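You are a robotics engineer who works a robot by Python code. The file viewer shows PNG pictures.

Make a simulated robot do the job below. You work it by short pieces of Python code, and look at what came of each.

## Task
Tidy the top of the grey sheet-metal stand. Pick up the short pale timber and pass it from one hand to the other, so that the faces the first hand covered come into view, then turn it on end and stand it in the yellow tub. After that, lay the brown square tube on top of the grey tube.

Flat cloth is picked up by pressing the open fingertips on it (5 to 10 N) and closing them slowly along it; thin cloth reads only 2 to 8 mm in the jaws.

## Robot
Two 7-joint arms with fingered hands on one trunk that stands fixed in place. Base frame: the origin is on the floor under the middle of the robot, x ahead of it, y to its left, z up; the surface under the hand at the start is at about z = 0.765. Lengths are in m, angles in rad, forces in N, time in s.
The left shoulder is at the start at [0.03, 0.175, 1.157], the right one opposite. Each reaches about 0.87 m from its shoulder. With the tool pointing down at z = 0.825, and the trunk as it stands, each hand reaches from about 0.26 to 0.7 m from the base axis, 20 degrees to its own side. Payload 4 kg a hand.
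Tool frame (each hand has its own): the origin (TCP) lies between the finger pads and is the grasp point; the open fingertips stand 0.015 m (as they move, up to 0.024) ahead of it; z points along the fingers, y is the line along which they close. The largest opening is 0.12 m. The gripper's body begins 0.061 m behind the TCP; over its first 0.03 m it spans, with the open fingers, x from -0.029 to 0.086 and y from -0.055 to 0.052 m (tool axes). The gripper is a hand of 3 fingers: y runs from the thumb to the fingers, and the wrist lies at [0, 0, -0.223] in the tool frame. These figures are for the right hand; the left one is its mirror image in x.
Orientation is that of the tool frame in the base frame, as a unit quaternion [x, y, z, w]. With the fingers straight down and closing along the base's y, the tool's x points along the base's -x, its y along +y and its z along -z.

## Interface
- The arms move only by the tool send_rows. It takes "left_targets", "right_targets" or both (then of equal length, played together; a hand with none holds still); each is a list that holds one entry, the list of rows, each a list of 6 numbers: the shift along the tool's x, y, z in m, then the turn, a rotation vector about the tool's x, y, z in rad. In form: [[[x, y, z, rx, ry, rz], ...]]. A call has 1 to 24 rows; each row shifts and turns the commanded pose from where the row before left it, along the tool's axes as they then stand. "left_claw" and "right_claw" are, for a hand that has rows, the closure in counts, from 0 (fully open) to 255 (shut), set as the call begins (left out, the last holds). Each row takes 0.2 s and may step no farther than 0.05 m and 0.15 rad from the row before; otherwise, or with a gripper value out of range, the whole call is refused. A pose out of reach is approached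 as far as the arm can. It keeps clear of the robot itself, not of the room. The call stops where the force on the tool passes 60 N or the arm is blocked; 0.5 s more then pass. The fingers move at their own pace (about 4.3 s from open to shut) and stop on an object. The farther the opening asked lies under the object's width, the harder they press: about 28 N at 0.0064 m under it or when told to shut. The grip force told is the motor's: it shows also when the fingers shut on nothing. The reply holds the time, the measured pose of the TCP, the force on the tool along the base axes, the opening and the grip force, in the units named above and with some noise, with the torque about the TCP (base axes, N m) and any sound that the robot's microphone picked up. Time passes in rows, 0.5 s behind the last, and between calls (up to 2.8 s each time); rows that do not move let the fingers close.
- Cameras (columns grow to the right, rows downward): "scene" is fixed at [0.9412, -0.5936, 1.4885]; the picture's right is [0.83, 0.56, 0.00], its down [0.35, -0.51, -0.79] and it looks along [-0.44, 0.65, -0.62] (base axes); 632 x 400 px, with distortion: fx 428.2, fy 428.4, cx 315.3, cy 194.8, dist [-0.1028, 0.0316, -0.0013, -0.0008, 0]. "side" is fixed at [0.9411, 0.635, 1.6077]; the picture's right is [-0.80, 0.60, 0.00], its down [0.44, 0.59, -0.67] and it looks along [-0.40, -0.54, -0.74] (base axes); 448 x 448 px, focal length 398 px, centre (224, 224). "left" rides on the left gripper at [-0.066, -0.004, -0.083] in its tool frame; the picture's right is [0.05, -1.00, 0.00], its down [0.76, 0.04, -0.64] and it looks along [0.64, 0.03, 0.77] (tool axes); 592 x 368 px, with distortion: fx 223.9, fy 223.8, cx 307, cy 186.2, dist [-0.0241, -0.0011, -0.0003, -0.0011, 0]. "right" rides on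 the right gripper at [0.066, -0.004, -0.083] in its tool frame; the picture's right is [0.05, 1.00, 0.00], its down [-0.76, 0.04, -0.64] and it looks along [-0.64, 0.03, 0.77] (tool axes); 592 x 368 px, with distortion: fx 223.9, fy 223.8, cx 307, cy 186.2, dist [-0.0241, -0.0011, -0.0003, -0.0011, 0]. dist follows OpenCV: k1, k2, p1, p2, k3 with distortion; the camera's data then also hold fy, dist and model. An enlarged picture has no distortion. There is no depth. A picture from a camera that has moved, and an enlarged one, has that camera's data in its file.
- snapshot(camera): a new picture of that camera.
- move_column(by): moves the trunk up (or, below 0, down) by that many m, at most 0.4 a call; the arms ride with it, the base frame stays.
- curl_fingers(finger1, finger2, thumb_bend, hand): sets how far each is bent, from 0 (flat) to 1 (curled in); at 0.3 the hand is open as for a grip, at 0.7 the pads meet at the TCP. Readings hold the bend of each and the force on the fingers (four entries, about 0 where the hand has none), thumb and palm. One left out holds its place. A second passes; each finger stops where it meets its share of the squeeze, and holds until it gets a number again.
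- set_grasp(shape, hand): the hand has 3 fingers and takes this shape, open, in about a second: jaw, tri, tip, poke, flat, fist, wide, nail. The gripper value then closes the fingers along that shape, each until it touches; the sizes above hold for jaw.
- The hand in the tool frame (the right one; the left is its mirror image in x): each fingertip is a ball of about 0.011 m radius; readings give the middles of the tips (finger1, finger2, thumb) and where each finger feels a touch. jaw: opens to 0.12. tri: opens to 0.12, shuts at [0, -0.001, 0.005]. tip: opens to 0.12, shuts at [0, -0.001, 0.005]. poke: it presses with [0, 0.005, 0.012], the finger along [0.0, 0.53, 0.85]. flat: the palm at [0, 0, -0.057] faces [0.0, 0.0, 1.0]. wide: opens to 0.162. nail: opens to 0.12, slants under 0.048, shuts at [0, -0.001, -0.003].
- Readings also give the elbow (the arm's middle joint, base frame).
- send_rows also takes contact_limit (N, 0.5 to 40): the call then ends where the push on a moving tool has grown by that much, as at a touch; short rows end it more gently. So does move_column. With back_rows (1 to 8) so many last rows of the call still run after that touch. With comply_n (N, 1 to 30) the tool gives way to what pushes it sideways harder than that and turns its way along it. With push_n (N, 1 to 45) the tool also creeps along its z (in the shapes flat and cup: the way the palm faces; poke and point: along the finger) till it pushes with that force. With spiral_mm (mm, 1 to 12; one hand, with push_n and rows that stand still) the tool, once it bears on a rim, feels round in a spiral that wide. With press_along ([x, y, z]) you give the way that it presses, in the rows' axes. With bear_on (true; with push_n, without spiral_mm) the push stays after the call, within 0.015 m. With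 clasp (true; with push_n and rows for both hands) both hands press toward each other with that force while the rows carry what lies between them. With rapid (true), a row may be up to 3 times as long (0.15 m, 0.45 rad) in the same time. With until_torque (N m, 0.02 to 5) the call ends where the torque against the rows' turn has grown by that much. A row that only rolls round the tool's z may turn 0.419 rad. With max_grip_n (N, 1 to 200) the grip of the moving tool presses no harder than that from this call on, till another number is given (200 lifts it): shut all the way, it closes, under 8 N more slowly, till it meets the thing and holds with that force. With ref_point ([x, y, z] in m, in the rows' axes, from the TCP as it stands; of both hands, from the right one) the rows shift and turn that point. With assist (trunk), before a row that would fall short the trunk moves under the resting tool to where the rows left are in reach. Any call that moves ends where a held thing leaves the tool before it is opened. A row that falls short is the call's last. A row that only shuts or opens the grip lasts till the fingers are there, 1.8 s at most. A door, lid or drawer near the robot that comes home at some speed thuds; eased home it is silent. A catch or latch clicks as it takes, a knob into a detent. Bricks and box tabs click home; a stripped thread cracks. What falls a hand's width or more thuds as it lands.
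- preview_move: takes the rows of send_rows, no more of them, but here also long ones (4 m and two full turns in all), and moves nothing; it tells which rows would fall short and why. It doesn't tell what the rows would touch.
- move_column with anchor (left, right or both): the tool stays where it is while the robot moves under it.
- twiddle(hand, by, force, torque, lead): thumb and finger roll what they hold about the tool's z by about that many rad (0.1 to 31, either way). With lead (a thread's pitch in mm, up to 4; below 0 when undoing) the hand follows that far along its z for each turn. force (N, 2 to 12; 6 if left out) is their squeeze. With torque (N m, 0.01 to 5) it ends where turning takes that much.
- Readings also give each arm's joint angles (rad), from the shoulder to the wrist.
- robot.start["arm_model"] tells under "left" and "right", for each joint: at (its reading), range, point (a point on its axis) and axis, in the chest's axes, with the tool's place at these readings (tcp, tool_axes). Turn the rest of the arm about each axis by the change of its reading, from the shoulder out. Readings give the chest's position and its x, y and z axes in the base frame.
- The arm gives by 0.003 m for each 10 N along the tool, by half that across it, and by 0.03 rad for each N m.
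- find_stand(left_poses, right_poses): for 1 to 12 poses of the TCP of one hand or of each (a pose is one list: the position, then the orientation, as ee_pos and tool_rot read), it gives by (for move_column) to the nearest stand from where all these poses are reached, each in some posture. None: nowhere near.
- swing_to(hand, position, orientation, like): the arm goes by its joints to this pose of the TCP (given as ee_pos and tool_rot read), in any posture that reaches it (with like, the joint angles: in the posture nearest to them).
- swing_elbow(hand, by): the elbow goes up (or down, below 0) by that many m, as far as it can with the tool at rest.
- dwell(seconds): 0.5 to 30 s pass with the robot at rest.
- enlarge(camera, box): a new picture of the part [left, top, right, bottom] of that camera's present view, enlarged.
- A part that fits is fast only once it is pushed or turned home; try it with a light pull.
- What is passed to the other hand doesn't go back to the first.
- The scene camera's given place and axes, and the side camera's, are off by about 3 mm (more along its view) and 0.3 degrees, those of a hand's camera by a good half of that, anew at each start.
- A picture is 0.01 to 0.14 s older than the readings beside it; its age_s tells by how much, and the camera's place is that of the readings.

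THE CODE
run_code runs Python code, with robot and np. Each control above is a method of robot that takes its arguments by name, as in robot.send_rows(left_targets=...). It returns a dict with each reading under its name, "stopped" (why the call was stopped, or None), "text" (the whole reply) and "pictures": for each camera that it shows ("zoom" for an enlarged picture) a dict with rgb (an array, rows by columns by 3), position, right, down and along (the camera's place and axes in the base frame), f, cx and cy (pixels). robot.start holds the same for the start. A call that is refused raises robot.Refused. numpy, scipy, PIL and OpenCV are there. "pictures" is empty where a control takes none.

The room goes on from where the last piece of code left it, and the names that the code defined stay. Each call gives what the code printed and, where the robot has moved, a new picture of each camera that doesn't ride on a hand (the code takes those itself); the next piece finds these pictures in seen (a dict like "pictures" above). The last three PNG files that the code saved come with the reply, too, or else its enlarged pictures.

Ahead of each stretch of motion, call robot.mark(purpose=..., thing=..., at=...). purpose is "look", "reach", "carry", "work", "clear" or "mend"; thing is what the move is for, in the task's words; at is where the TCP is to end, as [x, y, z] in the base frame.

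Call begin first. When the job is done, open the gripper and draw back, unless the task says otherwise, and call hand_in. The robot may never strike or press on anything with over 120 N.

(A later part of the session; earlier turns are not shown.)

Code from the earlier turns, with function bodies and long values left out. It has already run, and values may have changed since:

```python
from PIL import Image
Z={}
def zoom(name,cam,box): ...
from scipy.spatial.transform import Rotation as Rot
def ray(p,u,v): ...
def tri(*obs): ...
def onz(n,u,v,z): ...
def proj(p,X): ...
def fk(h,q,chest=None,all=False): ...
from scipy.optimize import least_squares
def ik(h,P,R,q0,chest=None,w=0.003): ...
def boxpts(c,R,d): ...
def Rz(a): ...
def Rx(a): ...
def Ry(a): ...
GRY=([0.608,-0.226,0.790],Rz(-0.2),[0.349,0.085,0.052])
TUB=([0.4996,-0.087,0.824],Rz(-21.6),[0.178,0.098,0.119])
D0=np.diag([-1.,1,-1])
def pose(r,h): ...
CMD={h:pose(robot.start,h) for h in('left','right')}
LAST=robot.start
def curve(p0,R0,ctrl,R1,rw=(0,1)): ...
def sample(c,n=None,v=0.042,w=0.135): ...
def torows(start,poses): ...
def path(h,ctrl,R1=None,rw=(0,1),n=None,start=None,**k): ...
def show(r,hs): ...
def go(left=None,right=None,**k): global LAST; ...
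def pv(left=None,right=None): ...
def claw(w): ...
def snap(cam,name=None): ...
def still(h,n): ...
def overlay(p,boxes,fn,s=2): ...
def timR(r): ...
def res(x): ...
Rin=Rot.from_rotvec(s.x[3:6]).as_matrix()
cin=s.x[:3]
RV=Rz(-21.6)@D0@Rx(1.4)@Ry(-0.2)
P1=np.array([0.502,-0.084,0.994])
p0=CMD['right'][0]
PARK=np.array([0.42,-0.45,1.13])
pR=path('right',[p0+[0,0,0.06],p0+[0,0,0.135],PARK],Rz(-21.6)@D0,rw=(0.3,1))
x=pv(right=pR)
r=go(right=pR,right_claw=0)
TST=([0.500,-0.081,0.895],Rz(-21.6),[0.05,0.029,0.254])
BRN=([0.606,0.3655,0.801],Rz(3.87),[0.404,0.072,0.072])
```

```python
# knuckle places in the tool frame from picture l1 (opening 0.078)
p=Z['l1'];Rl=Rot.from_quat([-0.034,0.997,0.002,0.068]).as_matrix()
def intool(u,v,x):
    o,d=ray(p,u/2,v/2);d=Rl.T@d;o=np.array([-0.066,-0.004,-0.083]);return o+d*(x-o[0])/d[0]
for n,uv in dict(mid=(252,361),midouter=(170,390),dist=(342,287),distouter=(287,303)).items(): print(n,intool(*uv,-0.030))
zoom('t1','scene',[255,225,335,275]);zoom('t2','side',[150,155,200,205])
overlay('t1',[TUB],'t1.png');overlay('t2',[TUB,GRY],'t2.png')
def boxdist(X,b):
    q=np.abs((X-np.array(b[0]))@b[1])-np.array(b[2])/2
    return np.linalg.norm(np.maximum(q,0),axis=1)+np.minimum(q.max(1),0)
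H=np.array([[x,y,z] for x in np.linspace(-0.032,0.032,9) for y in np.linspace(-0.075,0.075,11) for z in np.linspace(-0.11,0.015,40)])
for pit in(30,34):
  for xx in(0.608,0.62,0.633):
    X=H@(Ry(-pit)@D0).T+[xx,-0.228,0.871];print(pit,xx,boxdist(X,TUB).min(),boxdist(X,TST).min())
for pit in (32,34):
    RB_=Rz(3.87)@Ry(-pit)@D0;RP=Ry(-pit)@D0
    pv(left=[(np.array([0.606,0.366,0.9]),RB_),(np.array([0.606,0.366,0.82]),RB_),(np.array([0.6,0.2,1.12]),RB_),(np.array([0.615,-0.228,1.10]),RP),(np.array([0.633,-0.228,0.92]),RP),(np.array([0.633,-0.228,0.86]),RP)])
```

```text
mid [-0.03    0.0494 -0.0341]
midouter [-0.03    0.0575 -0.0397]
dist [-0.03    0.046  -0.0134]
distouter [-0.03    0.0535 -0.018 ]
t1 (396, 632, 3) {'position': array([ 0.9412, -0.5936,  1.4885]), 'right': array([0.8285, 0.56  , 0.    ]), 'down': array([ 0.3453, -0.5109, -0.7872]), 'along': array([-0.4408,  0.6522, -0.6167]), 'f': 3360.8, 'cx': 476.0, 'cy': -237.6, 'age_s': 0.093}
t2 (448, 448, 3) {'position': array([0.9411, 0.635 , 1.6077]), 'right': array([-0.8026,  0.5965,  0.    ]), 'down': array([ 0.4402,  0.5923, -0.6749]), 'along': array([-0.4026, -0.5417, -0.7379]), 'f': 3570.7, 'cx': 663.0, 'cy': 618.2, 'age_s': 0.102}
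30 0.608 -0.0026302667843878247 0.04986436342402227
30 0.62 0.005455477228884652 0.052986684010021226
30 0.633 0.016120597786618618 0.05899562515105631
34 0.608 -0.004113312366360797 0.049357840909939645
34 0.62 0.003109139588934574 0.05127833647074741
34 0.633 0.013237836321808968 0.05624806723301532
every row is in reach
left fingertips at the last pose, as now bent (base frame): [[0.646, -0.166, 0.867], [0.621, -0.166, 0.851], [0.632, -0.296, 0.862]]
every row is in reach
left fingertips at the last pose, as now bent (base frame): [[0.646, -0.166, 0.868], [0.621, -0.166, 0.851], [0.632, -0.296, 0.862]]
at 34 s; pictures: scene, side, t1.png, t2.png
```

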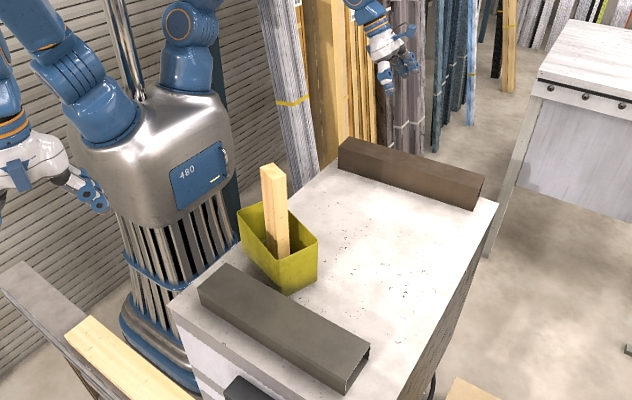

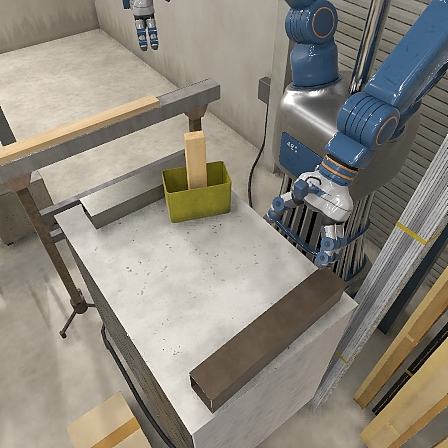

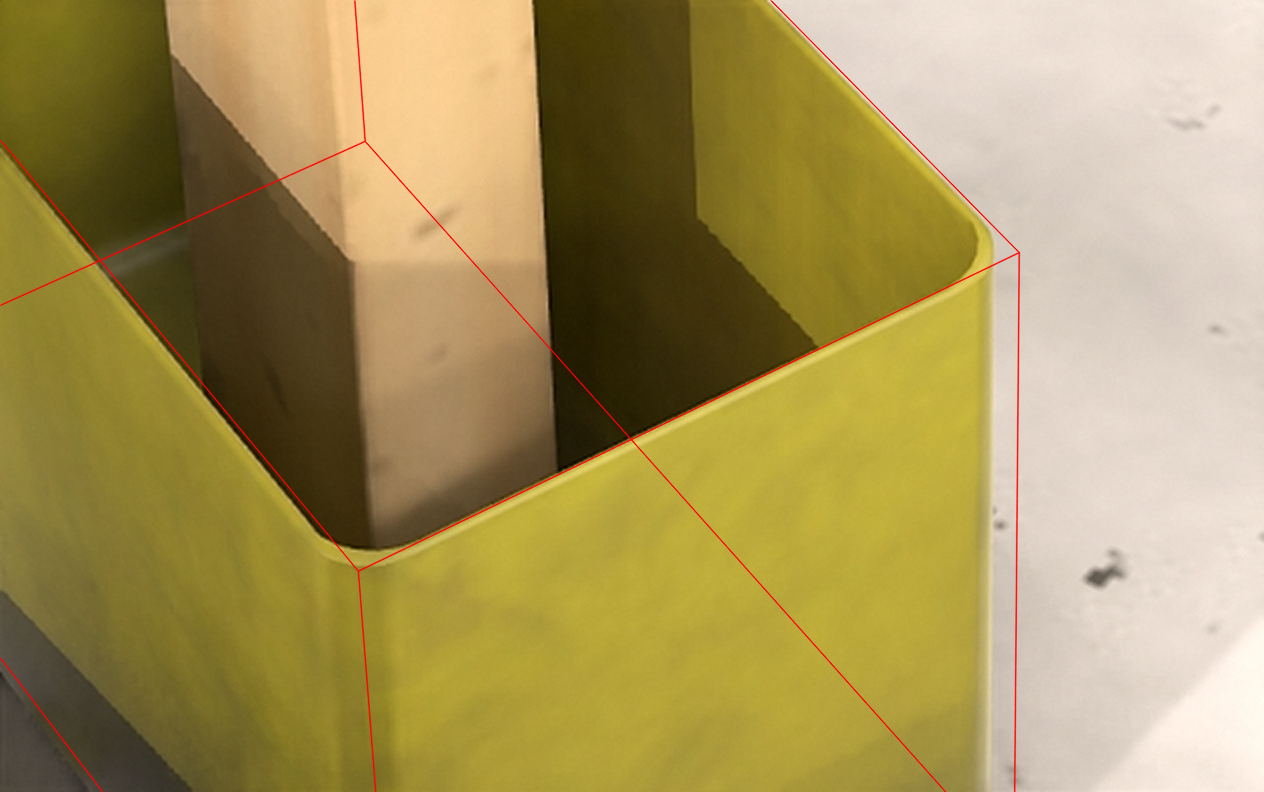

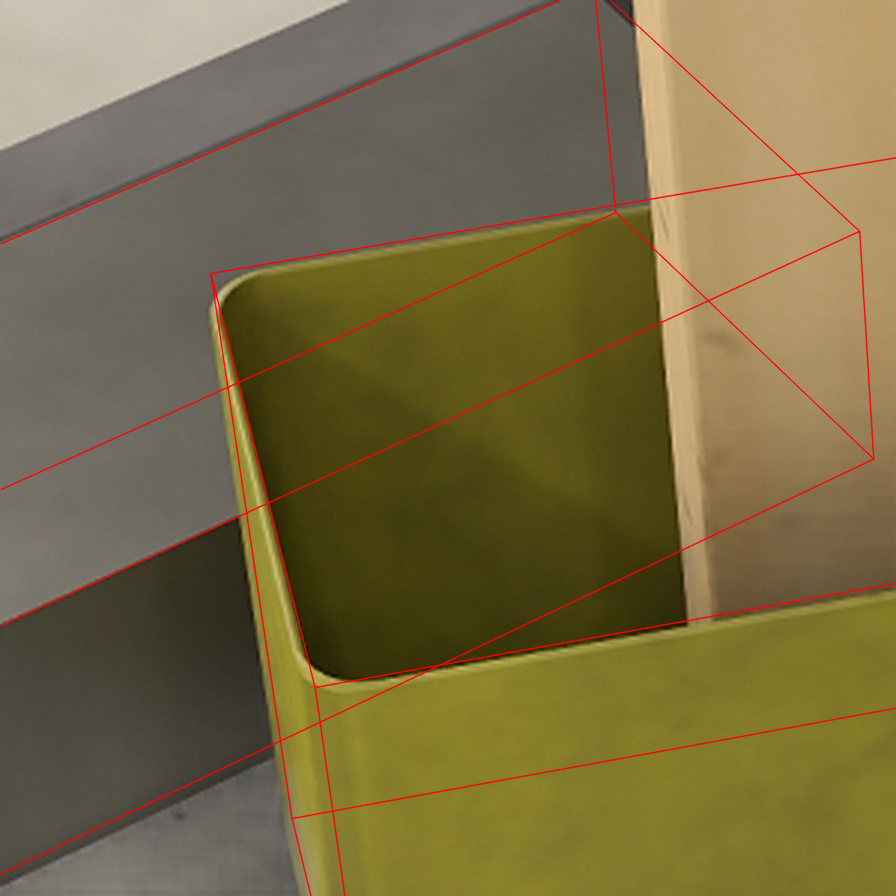

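```python
CMD['left']=(CMD['left'][0]+np.array([-0.0004,-0.0007,0.002]),CMD['left'][1])
BRN=([0.6065,0.366,0.8015],Rz(3.87),[0.404,0.069,0.073])
RB=Rz(3.87)@Ry(-33)@D0
PB=np.array([0.6047,0.3658,0.8175])
robot.mark(purpose='reach',thing='brown square tube',at=[float(v) for v in PB])
r=go(left=path('left',[PB+[-0.005,0,0.13],PB+[0,0,0.04],PB],RB,v=0.032),left_claw=claw(0.098))
snap('left','l9');overlay('l9',[BRN],'o1.png')
zoom('a','scene',[325,100,505,220]);overlay('a',[BRN],'a.png')
```

```text
t 36.4 stopped None chest [0.0001, 0.0013, 1.1572] []
left pos [0.6059 0.3641 0.8144] err [ 0.0012 -0.0017 -0.0031] roterr [-0.0057  0.0057 -0.0066]
   {'tool_rot': [-0.03, 0.959, 0.006, 0.281], 'contact_force': [0.4, 0.4, 0.2], 'ft_torque': [0.0, 0.03, 0.0], 'opening': 0.0975, 'grasp_force': 0.0, 'bend': [0.37, 0.37, 0.37], 'finger forces': [0.0, 0.5, 0.1, 0.0, 0.0, 0.0], 'fingertips': [[-0.0147, 0.0592, 0.0045], [0.015, 0.0585, 0.0047], [0.0005, -0.0614, 0.0032]], 'touch': [None, [0.0206, 0.0373, -0.0437], None], 'joint angles': [0.377, 1.011, -0.119, 1.522, -0.36, -0.065, 1.492], 'elbow': [0.3076, 0.3331, 1.2549]}
a (396, 632, 3) {'position': array([ 0.9412, -0.5936,  1.4885]), 'right': array([0.8285, 0.56  , 0.    ]), 'down': array([ 0.3453, -0.5109, -0.7872]), 'along': array([-0.4408,  0.6522, -0.6167]), 'f': 1379.8, 'cx': -13.3, 'cy': 312.4, 'age_s': 0.087}
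at 36 s; pictures: scene, side, o1.png, a.png
```

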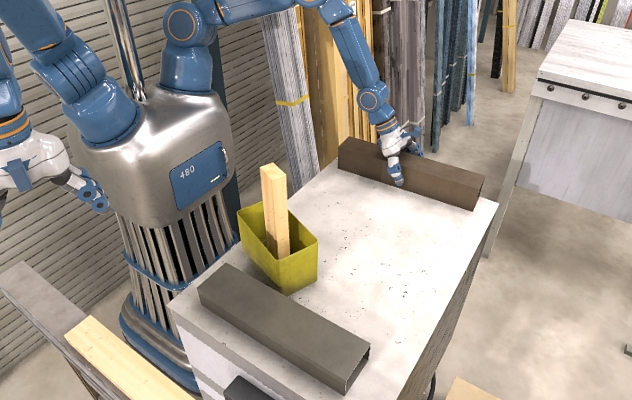

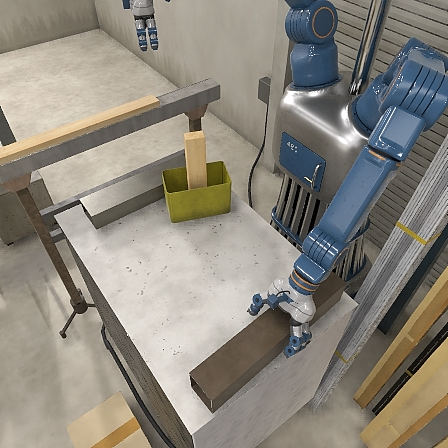

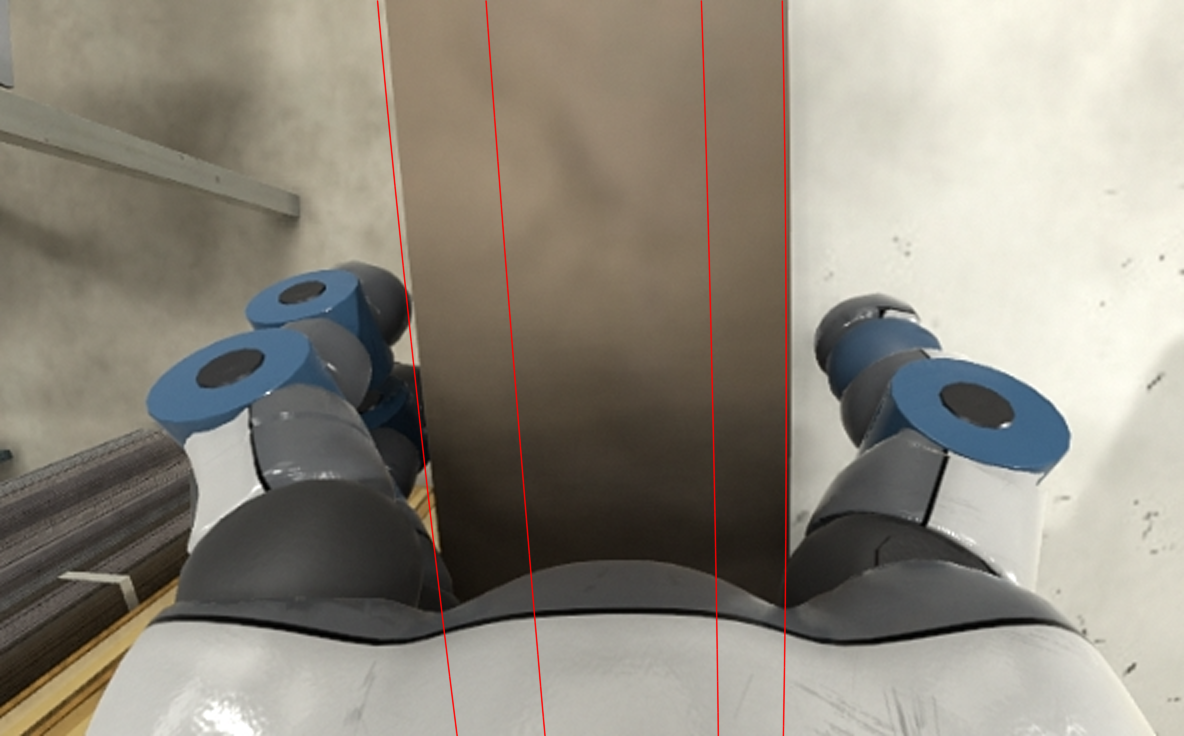

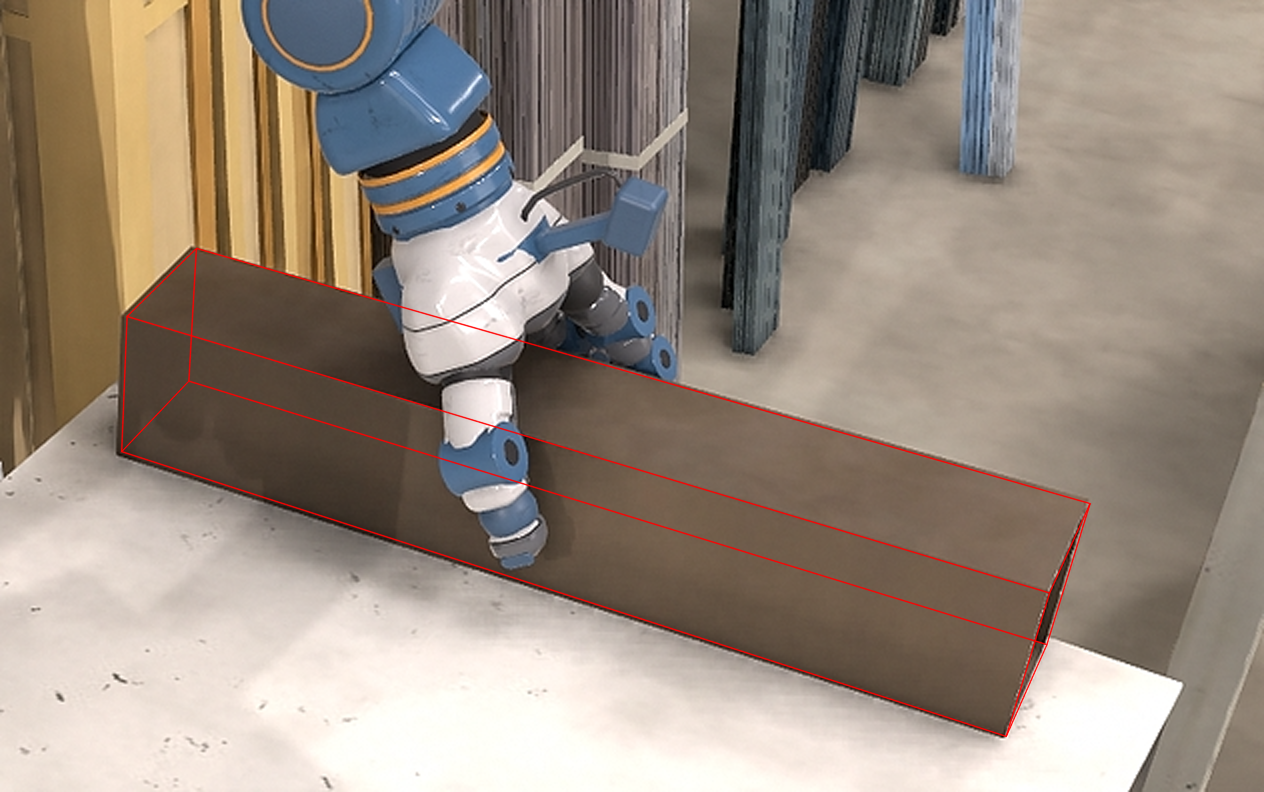

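```python
PB2=PB+np.array([-0.001,0.0017,0.006])
robot.mark(purpose='reach',thing='brown square tube',at=[0.605,0.366,0.8205])
r=go(left=[((PB+PB2)/2,RB),(PB2,RB)]+[(PB2,RB)]*7,left_claw=255)
snap('left','l10');overlay('l10',[BRN],'o1.png')
```

```text
t 38.5 stopped None chest [0.0002, 0.0013, 1.1571] []
left pos [0.6032 0.3651 0.8212] err [-0.0005 -0.0024 -0.0023] roterr [-0.0044  0.0057 -0.0041]
   {'tool_rot': [-0.031, 0.959, 0.007, 0.281], 'contact_force': [0.3, 0.3, 0.4], 'mean force': [-0.14, 0.02, 0.0], 'ft_torque': [0.0, -0.02, 0.1], 'opening': 0.0648, 'grasp_force': 27.8, 'bend': [0.47, 0.46, 0.5], 'finger forces': [17.0, 7.9, 0.1, 0.0, 24.8, 0.1], 'fingertips': [[-0.0159, 0.045, 0.0054], [0.015, 0.0461, 0.0064], [0.0001, -0.0412, 0.003]], 'touch': [[-0.016, 0.0371, 0.0052], [0.0152, 0.0379, 0.0057], [0.0004, -0.0323, 0.0026]], 'joint angles': [0.375, 0.995, -0.12, 1.532, -0.356, -0.059, 1.491], 'elbow': [0.3032, 0.3337, 1.2568]}
at 39 s; pictures: scene, side, o1.png
```

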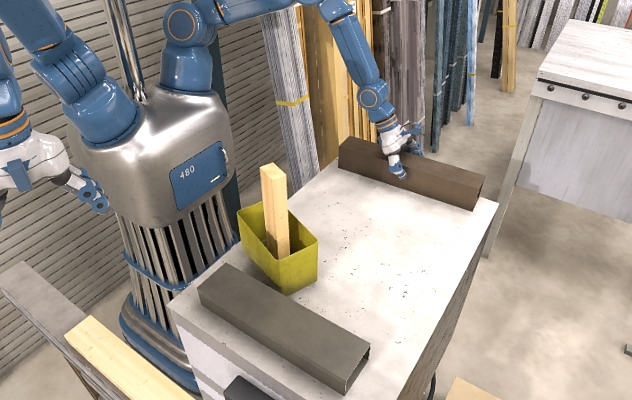

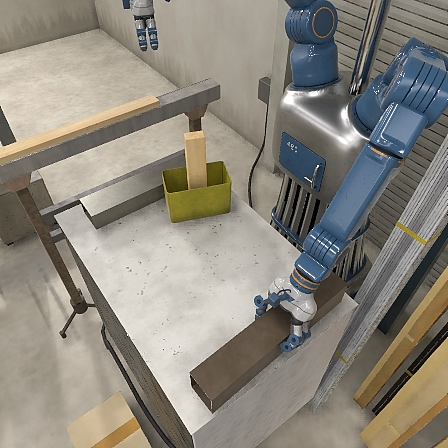

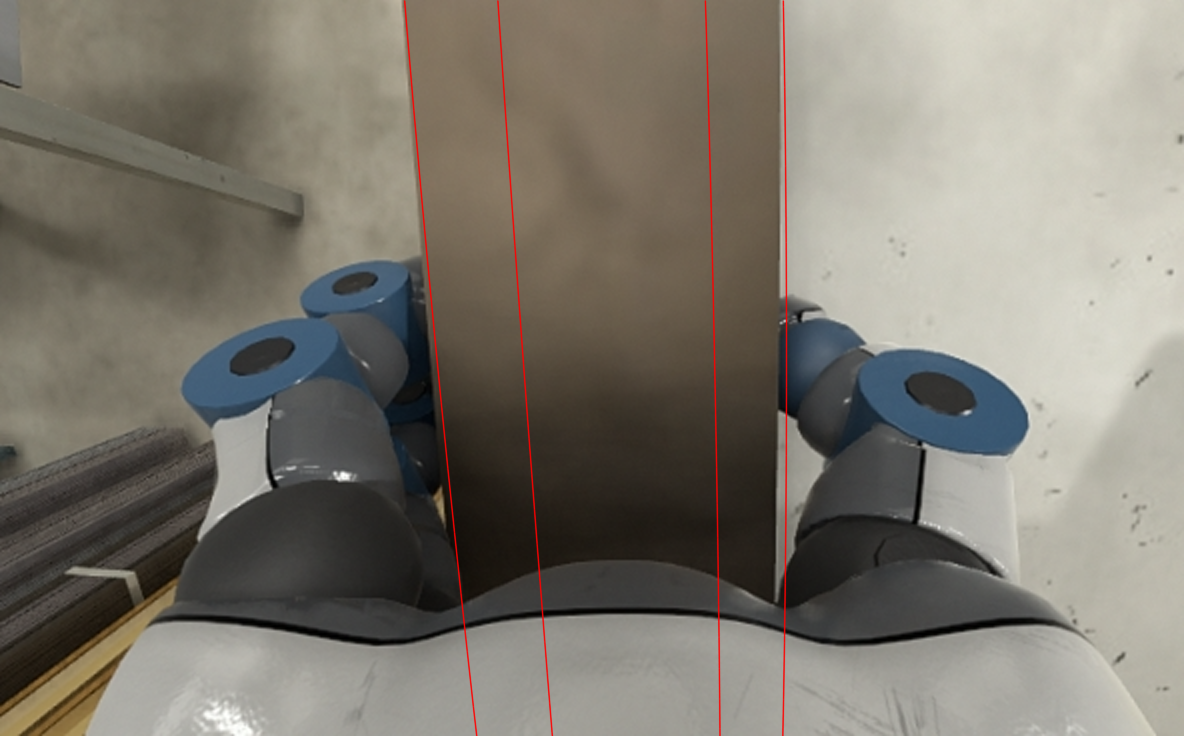

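```python
pl,Rl=pose(LAST,'left')
BinL=(Rl.T@(np.array([0.6065,0.3672,0.8015])-pl),Rl.T@Rz(3.87));BD=[0.404,0.069,0.073]
def brn(r):
    p,R=pose(r,'left');return (p+R@BinL[0],R@BinL[1],BD)
robot.mark(purpose='carry',thing='brown square tube',at=[0.628,-0.229,0.872])
r=go(left=path('left',[PB2+[0,0,0.05]],RB,v=0.016))
snap('left','l11');overlay('l11',[brn(r)],'o1.png')
zoom('a','scene',[325,90,505,210]);overlay('a',[brn(r)],'a.png')
zoom('b','side',[170,240,360,430]);overlay('b',[brn(r)],'b.png')
```

```text
t 40.2 stopped None chest [0.0014, -0.001, 1.1576] []
left pos [0.6021 0.3668 0.8731] err [-0.0016 -0.0007 -0.0004] roterr [-0.0063  0.0057 -0.0047]
   {'tool_rot': [-0.031, 0.959, 0.006, 0.281], 'contact_force': [-0.3, 0.6, -5.6], 'ft_torque': [0.01, 0.03, 0.03], 'opening': 0.0647, 'grasp_force': 27.7, 'bend': [0.47, 0.46, 0.5], 'finger forces': [17.3, 8.8, 0.1, 0.1, 26.2, 0.1], 'fingertips': [[-0.0143, 0.0453, 0.0049], [0.015, 0.0461, 0.0064], [0.0001, -0.0412, 0.003]], 'touch': [[-0.0139, 0.0365, 0.0058], [0.0155, 0.0384, 0.0062], [-0.0003, -0.0319, 0.0026]], 'joint angles': [0.356, 0.866, -0.105, 1.599, -0.344, 0.01, 1.477], 'elbow': [0.289, 0.3322, 1.2995]}
a (396, 632, 3) {'position': array([ 0.9412, -0.5936,  1.4885]), 'right': array([0.8285, 0.56  , 0.    ]), 'down': array([ 0.3453, -0.5109, -0.7872]), 'along': array([-0.4408,  0.6522, -0.6167]), 'f': 1377.8, 'cx': -13.1, 'cy': 345.3, 'age_s': 0.096}
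b (448, 448, 3) {'position': array([0.9411, 0.635 , 1.6077]), 'right': array([-0.8026,  0.5965,  0.    ]), 'down': array([ 0.4402,  0.5923, -0.6749]), 'along': array([-0.4026, -0.5417, -0.7379]), 'f': 939.7, 'cx': 127.3, 'cy': -37.7, 'age_s': 0.038}
at 40 s; pictures: scene, side, o1.png, a.png, b.png
```

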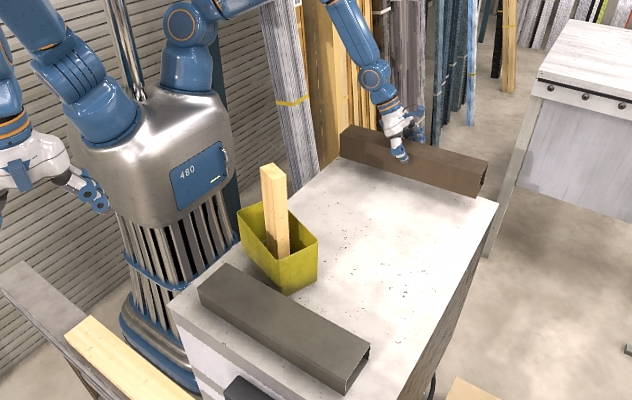

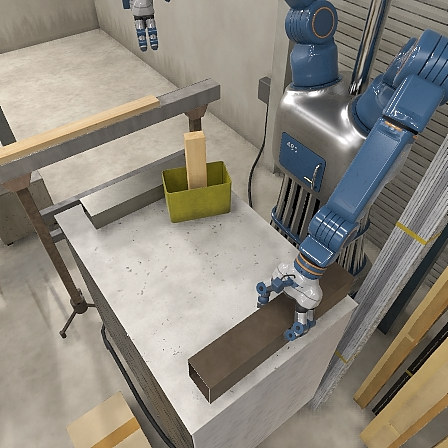

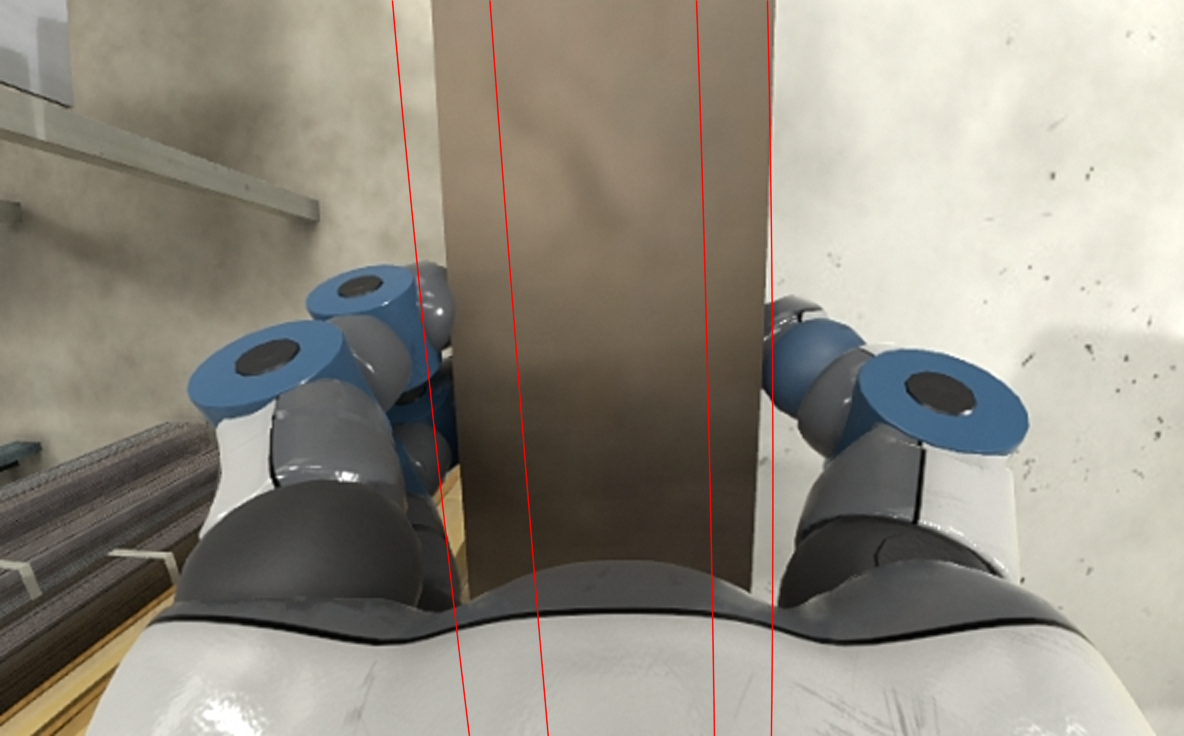

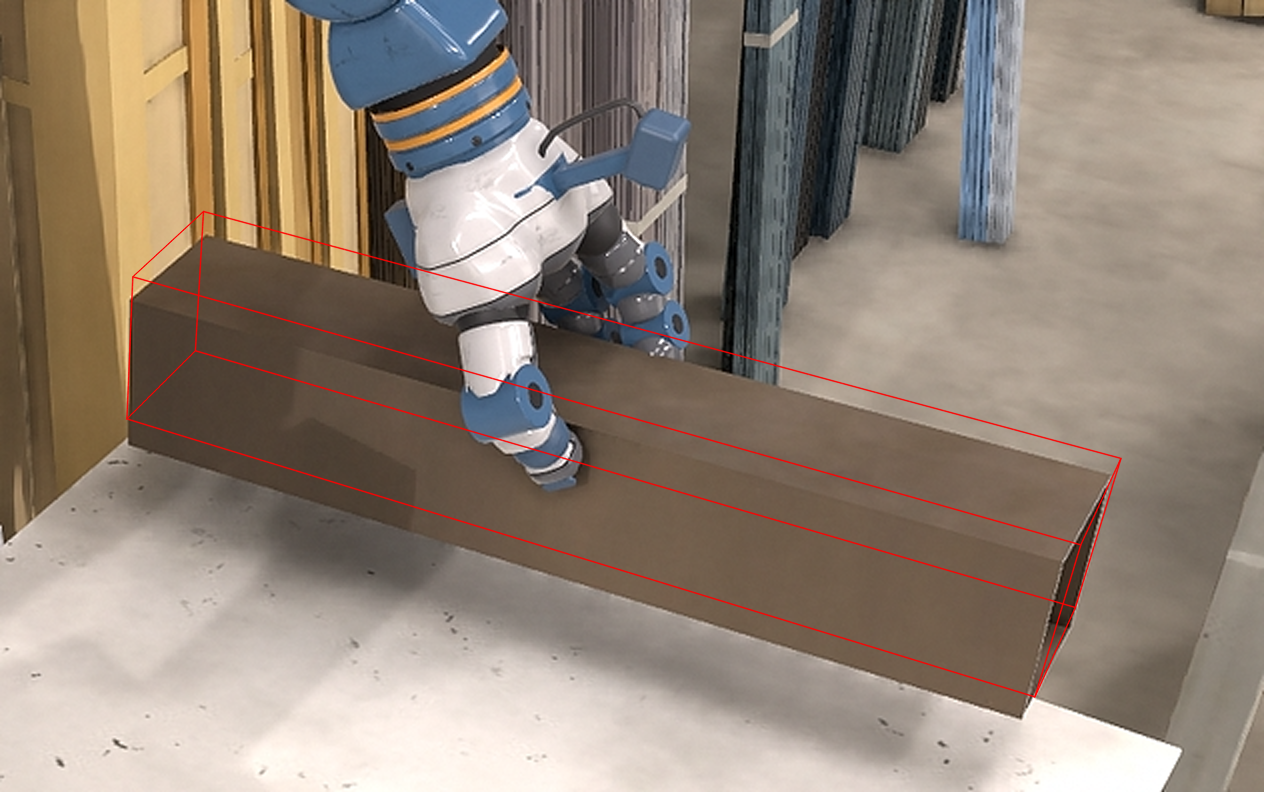

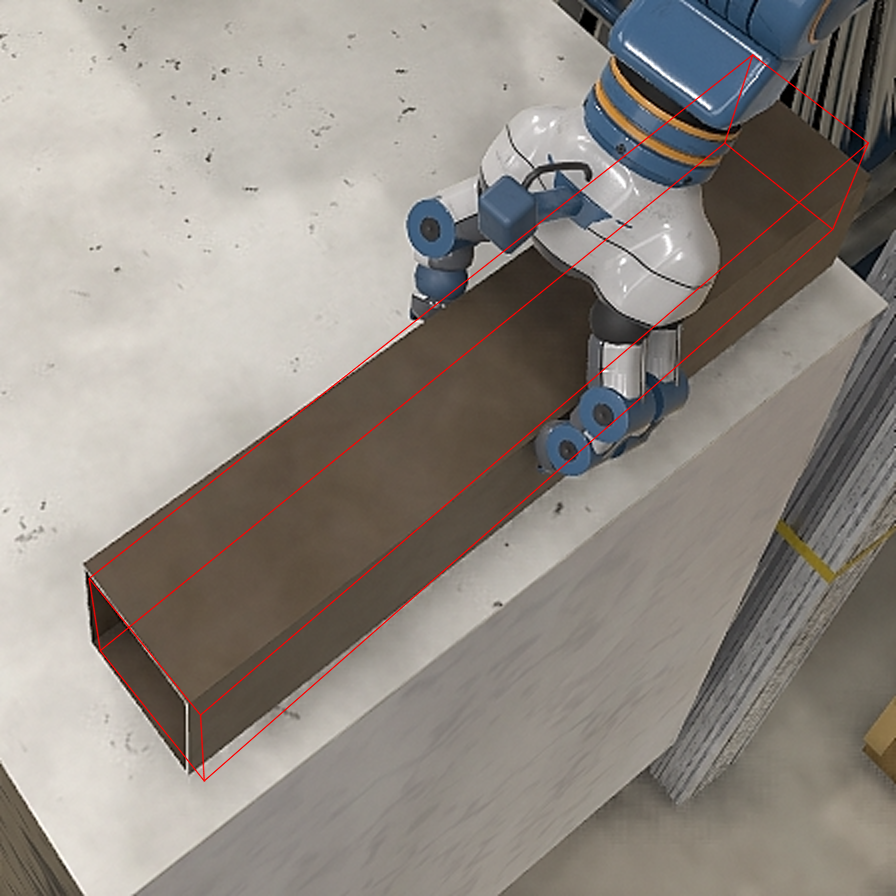

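```python
def fitbox(obs,b,dw=0.001):
    names=sorted({o[0] for o in obs})
    def res(x):
        c=np.array(b[0])+x[:3];R=Rot.from_rotvec(x[3:6]).as_matrix()@b[1];out=[]
        for n,s,k,u,v in obs:
            i=names.index(n)
            o,d=ray(Z[n],(u+.5)/s-.5,(v+.5)/s-.5);X=c+R@(np.array(k)*x[6:9]/2)-o-x[9+3*i:12+3*i]
            out+=list((X-d*(d@X))/0.0007)
        return np.r_[out,x[9:]/0.002,(x[6:9]-b[2])/dw]
    s=least_squares(res,np.r_[np.zeros(6),b[2],np.zeros(3*len(names))]);x=s.x
    R=Rot.from_rotvec(x[3:6]).as_matrix()@b[1]
    print('c',np.array(b[0])+x[:3],'rpy',Rot.from_matrix(R).as_euler('xyz',degrees=True),'dims',x[6:9],'cost',s.cost)
    return (np.array(b[0])+x[:3],R,x[6:9])
B0=fitbox([('sc1',1,(-1,-1,1),50,112),('sc1',1,(-1,1,1),87,76),('sc1',1,(1,1,1),554,209),('sc1',1,(1,-1,1),533,256),('sc1',1,(1,-1,-1),511,333),('sc1',1,(-1,-1,-1),47,185),
 ('si1',1,(-1,-1,1),358,25),('si1',1,(-1,1,1),415,69),('si1',1,(1,1,1),78,362),('si1',1,(1,-1,1),23,293),('si1',1,(1,-1,-1),28,329),('si1',1,(1,1,-1),80,394)],BRN)
B1=fitbox([('a',2,(-1,-1,1),130,298),('a',2,(-1,1,1),207,235),('a',2,(1,1,1),1111,474),('a',2,(1,-1,1),1062,562),('a',2,(1,-1,-1),1023,718),('a',2,(-1,-1,-1),127,443),
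 ('b',2,(1,-1,1),84,566),('b',2,(1,1,1),188,705),('b',2,(1,1,-1),188,773),('b',2,(1,-1,-1),92,643),('b',2,(-1,1,1),868,174)],brn(LAST))
print(brn(LAST)[0])
import time
def edges(p,rows=(20,60,100)):
    g=p['rgb'].astype(float).mean(2);o=[]
    for v in rows:
        l=g[v-2:v+3].mean(0);d=np.gradient(l)
        a=190+np.argmin(d[190:260]);b=350+np.argmax(d[350:420])
        f=lambda i:(np.arange(i-2,i+3)*np.abs(d[i-2:i+3])).sum()/np.abs(d[i-2:i+3]).sum()
        o.append((f(a),f(b),f(b)-f(a)))
    return np.array(o).ravel()
print(edges(Z['l10']));print(edges(Z['l11']))
for i in range(2):
    s=robot.snapshot(camera='left');print(s.get('time'),edges(s['pictures']['left']))
zoom('c','left',[130,100,300,230])
```

```text
c [0.6062 0.3646 0.8009] rpy [ 0.1289 -0.1569  3.8353] dims [0.4043 0.0687 0.0744] cost 5.27614474687203
c [0.6048 0.3673 0.8416] rpy [-0.2169 -1.5644  1.8626] dims [0.4039 0.0692 0.0741] cost 4.84550518957656
[0.6054 0.3689 0.8534]
[202.056  389.4798 187.4238 204.9888 389.6301 184.6413 208.1848 389.5324 181.3475]
[216.2385 386.5704 170.3319 218.4073 385.4874 167.0801 220.7022 384.0063 163.3041]
None [216.2315 386.5709 170.3395 218.4028 385.4821 167.0793 220.6925 384.0017 163.3093]
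None [216.2229 386.5558 170.3329 218.3861 385.4928 167.1067 220.698  384.0021 163.3041]
c (373, 592, 3) {'position': array([0.6154, 0.3638, 0.9785]), 'right': array([ 0.0162, -0.9996, -0.0225]), 'down': array([-0.9913, -0.0191,  0.1297]), 'along': array([-0.1301,  0.0202, -0.9912]), 'f': 631.3, 'cx': 559.6, 'cy': 247.4, 'age_s': 0.028}
at 40 s; pictures: c.png
```

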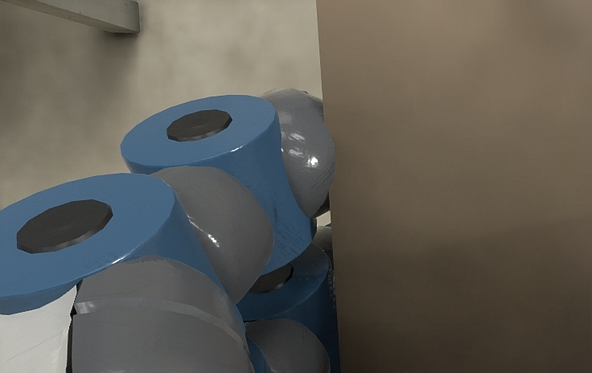

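```python
print(LAST['text']);print(LAST.keys())
zoom('d','scene',[330,140,500,230]);Image.fromarray(Z['d']['rgb']).resize((1264,792),Image.LANCZOS).save('d.png')
```

```text
time: 40.2
left_ee_pos: [0.6021, 0.3668, 0.8731]
left_tool_rot: [-0.031, 0.959, 0.006, 0.281]
left_contact_force: [-0.3, 0.6, -5.6]
left_ft_torque: [0.01, 0.03, 0.03]
left_opening: 0.0647
left_grasp_force: 27.7
left_shape: jaw
left_bend: [0.47, 0.46, 0.5]
left_finger forces: [17.3, 8.8, 0.1, 0.1, 26.2, 0.1]
left_fingertips: [[-0.0143, 0.0453, 0.0049], [0.015, 0.0461, 0.0064], [0.0001, -0.0412, 0.003]]
left_touch: [[-0.0139, 0.0365, 0.0058], [0.0155, 0.0384, 0.0062], [-0.0003, -0.0319, 0.0026]]
left_joint angles: [0.356, 0.866, -0.105, 1.599, -0.344, 0.01, 1.477]
left_elbow: [0.289, 0.3322, 1.2995]
right_ee_pos: [0.4187, -0.4494, 1.1296]
right_tool_rot: [0.189, 0.982, -0.001, 0.001]
right_contact_force: [0.7, 0.0, -0.6]
right_ft_torque: [-0.02, 0.01, 0.0]
right_opening: 0.1194
right_grasp_force: 0.0
right_shape: jaw
right_bend: [0.3, 0.3, 0.27]
right_finger forces: [0.1, 0.1, 0.0, 0.0, 0.0, 0.0]
right_fingertips: [[0.0154, 0.0712, 0.0049], [-0.0154, 0.0702, 0.0055], [0.0003, -0.0716, 0.0034]]
right_joint angles: [0.133, 0.291, -0.414, 1.524, -0.202, 1.176, -1.649]
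right_elbow: [0.1567, -0.3099, 1.4347]
left joints allow a turn about the tool's z of: [6.283, -4.712]
trunk travel left (down, up): [-0.219, 0.321]
chest position: [0.0014, -0.001, 1.1576]
chest axes: [[1.0, 0.0, -0.001], [0.0, 1.0, -0.0004], [0.001, 0.0004, 1.0]]
dict_keys(['stopped', 'text', 'time', 'left_ee_pos', 'left_tool_rot', 'left_contact_force', 'left_ft_torque', 'left_opening', 'left_grasp_force', 'left_shape', 'left_bend', 'left_finger forces', 'left_fingertips', 'left_touch', 'left_joint angles', 'left_elbow', 'right_ee_pos', 'right_tool_rot', 'right_contact_force', 'right_ft_torque', 'right_opening', 'right_grasp_force', 'right_shape', 'right_bend', 'right_finger forces', 'right_fingertips', 'right_joint angles', 'right_elbow', "left joints allow a turn about the tool's z of", 'trunk travel left (down, up)', 'chest position', 'chest axes', 'pictures'])
d (396, 632, 3) {'position': array([ 0.9412, -0.5936,  1.4885]), 'right': array([0.8285, 0.56  , 0.    ]), 'down': array([ 0.3453, -0.5109, -0.7872]), 'along': array([-0.4408,  0.6522, -0.6167]), 'f': 1555.5, 'cx': -53.4, 'cy': 233.8, 'age_s': 0.096}
at 40 s; pictures: d.png
```

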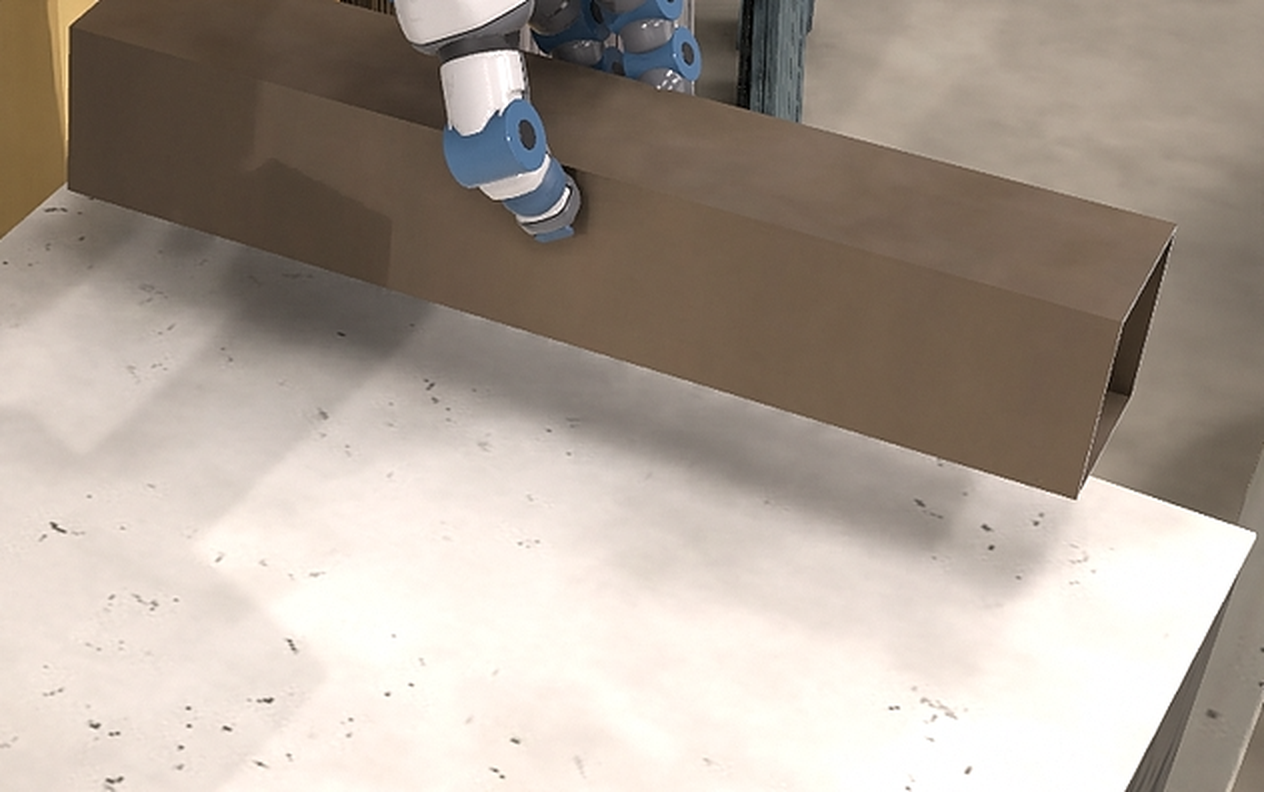

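```python
robot.mark(purpose='mend',thing='brown square tube',at=[0.604,0.366,0.815])
p0=CMD['left'][0]
r=go(left=[(p0-[0,0,d],RB) for d in (0.005,0.015,0.025,0.032,0.036,0.039,0.0405)])
snap('left','l12');print(edges(Z['l11']));print(edges(Z['l12']))
zoom('a','scene',[325,100,505,220]);overlay('a',[B0],'a.png')
zoom('b','side',[170,240,360,430]);overlay('b',[B0],'b.png')
```

```text
t 41.9 stopped None chest [0.001, -0.0012, 1.1576] []
left pos [0.6045 0.3656 0.8312] err [ 0.0008 -0.0019 -0.0018] roterr [-0.0024  0.0039 -0.0035]
   {'tool_rot': [-0.031, 0.959, 0.008, 0.282], 'contact_force': [0.4, -0.2, -3.7], 'ft_torque': [-0.07, 0.12, -0.01], 'opening': 0.0641, 'grasp_force': 27.8, 'bend': [0.47, 0.46, 0.5], 'finger forces': [16.8, 9.3, 0.1, 0.0, 26.1, 0.1], 'fingertips': [[-0.0143, 0.0453, 0.0049], [0.0149, 0.0453, 0.0046], [0.0001, -0.0412, 0.003]], 'touch': [[-0.0158, 0.0366, 0.0046], [0.0151, 0.0381, 0.0054], [-0.0004, -0.0318, 0.0021]], 'joint angles': [0.377, 0.967, -0.112, 1.546, -0.337, -0.047, 1.463], 'elbow': [0.3028, 0.3341, 1.2689]}
[216.2385 386.5704 170.3319 218.4073 385.4874 167.0801 220.7022 384.0063 163.3041]
[218.706  385.7819 167.0759 220.195  384.6931 164.498  221.6566 383.7549 162.0983]
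a (396, 632, 3) {'position': array([ 0.9412, -0.5936,  1.4885]), 'right': array([0.8285, 0.56  , 0.    ]), 'down': array([ 0.3453, -0.5109, -0.7872]), 'along': array([-0.4408,  0.6522, -0.6167]), 'f': 1379.8, 'cx': -13.3, 'cy': 312.4, 'age_s': 0.059}
b (448, 448, 3) {'position': array([0.9411, 0.635 , 1.6077]), 'right': array([-0.8026,  0.5965,  0.    ]), 'down': array([ 0.4402,  0.5923, -0.6749]), 'along': array([-0.4026, -0.5417, -0.7379]), 'f': 939.7, 'cx': 127.3, 'cy': -37.7, 'age_s': 0.067}
at 42 s; pictures: scene, side, a.png, b.png
```

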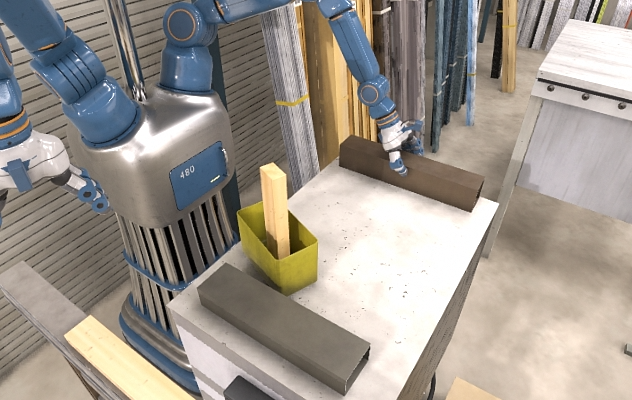

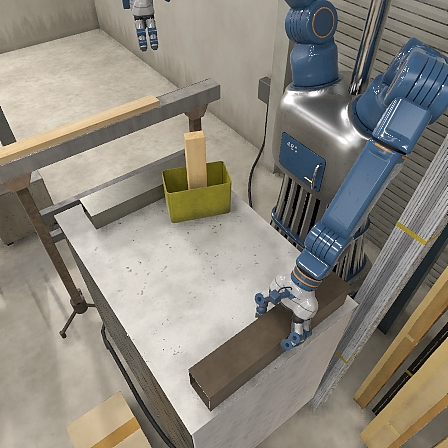

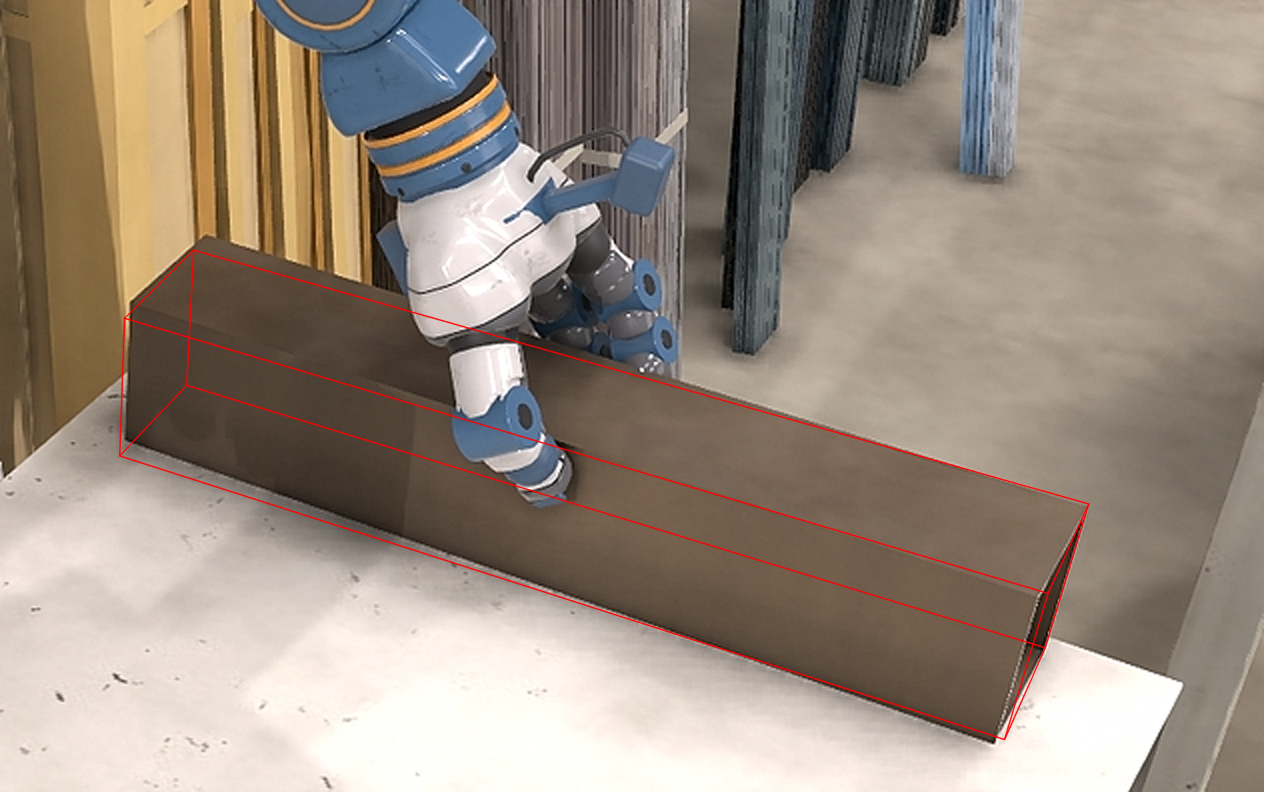

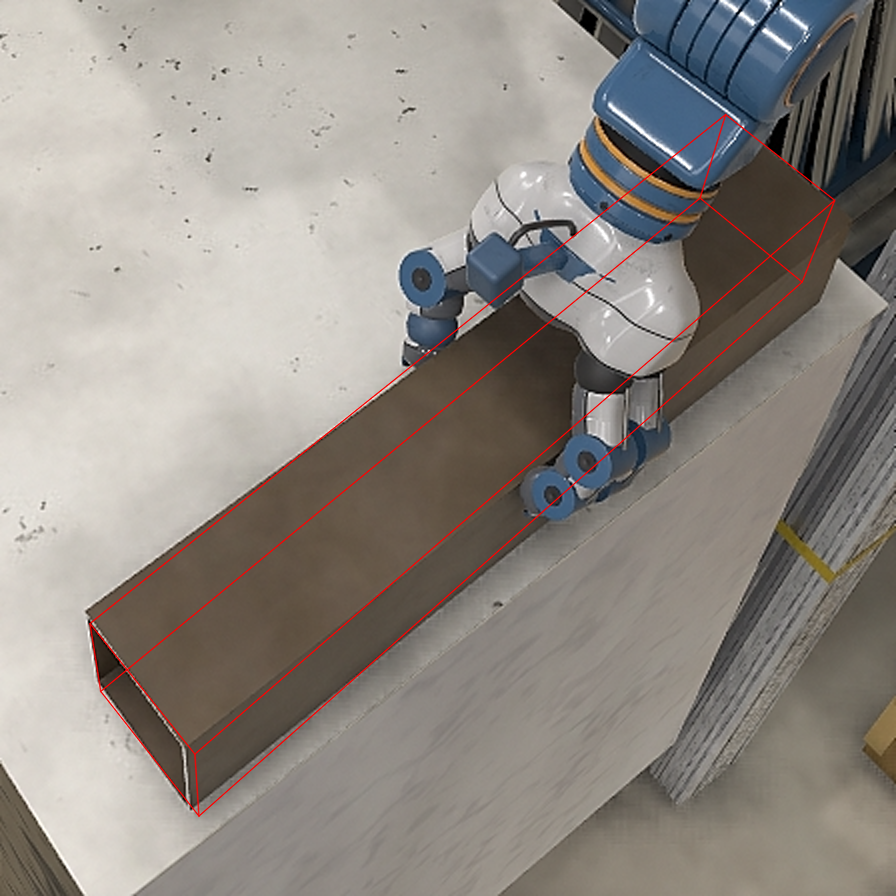

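```python
B2=fitbox([('a',2,(-1,-1,1),131,301),('a',2,(-1,1,1),207,235),('a',2,(1,1,1),1085,502),('a',2,(1,-1,1),1036,594),('a',2,(1,-1,-1),995,744),('a',2,(-1,-1,-1),125,439),
 ('b',2,(1,-1,1),85,612),('b',2,(1,1,1),185,745),('b',2,(1,1,-1),191,808),('b',2,(1,-1,-1),97,680),('b',2,(-1,1,1),850,226)],B0)
robot.mark(purpose='mend',thing='brown square tube',at=[0.604,0.371,0.813])
p0=CMD['left'][0]
r=go(left=[(p0-[0,0,0.0012],RB)]*3,left_claw=claw(0.088))
RB3=Rz(2.1)@Ry(-33)@D0
PB3=p0+np.array([-0.0005,0.0055,-0.018])
if r['left_opening']>0.082:
    r=go(left=path('left',[PB3],RB3,v=0.012))
snap('left','l13');overlay('l13',[B2],'o1.png')
```

```text
c [0.605  0.3675 0.7993] rpy [ 0.2585 -0.3593  1.2022] dims [0.4038 0.0696 0.0749] cost 10.247992206505007
t 42.9 stopped None chest [0.0007, -0.0006, 1.1571] []
left pos [0.6035 0.3642 0.8294] err [-0.0002 -0.0033 -0.0024] roterr [-0.0042 -0.0006 -0.0041]
   {'tool_rot': [-0.031, 0.958, 0.007, 0.284], 'contact_force': [-0.4, -0.3, -0.4], 'mean force': [0.29, 0.75, 0.82], 'ft_torque': [0.01, 0.01, -0.03], 'opening': 0.0858, 'grasp_force': 0.0, 'bend': [0.41, 0.4, 0.43], 'finger forces': [0.1, 0.1, 0.0, 0.1, 0.0, 0.1], 'fingertips': [[-0.0145, 0.0537, 0.005], [0.0157, 0.055, 0.0065], [0.0002, -0.0521, 0.0033]], 'joint angles': [0.377, 0.97, -0.113, 1.55, -0.333, -0.056, 1.461], 'elbow': [0.3027, 0.3361, 1.2709]}
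t 44.1 stopped None chest [0.0006, -0.0003, 1.1571] []
left pos [0.602  0.3712 0.8138] err [-0.0012 -0.0018 -0.0012] roterr [-0.0034  0.002  -0.0043]
   {'tool_rot': [-0.016, 0.959, 0.003, 0.283], 'contact_force': [0.4, 0.9, 0.0], 'ft_torque': [-0.02, 0.01, 0.04], 'opening': 0.0878, 'grasp_force': 0.1, 'bend': [0.41, 0.4, 0.41], 'finger forces': [0.1, 0.0, 0.0, 0.0, 0.1, 0.1], 'fingertips': [[-0.0148, 0.0553, 0.0052], [0.0148, 0.0545, 0.005], [-0.0003, -0.0558, 0.0031]], 'joint angles': [0.44, 1.009, -0.059, 1.508, -0.375, -0.045, 1.424], 'elbow': [0.3008, 0.3469, 1.2493]}
at 44 s; pictures: scene, side, o1.png
```

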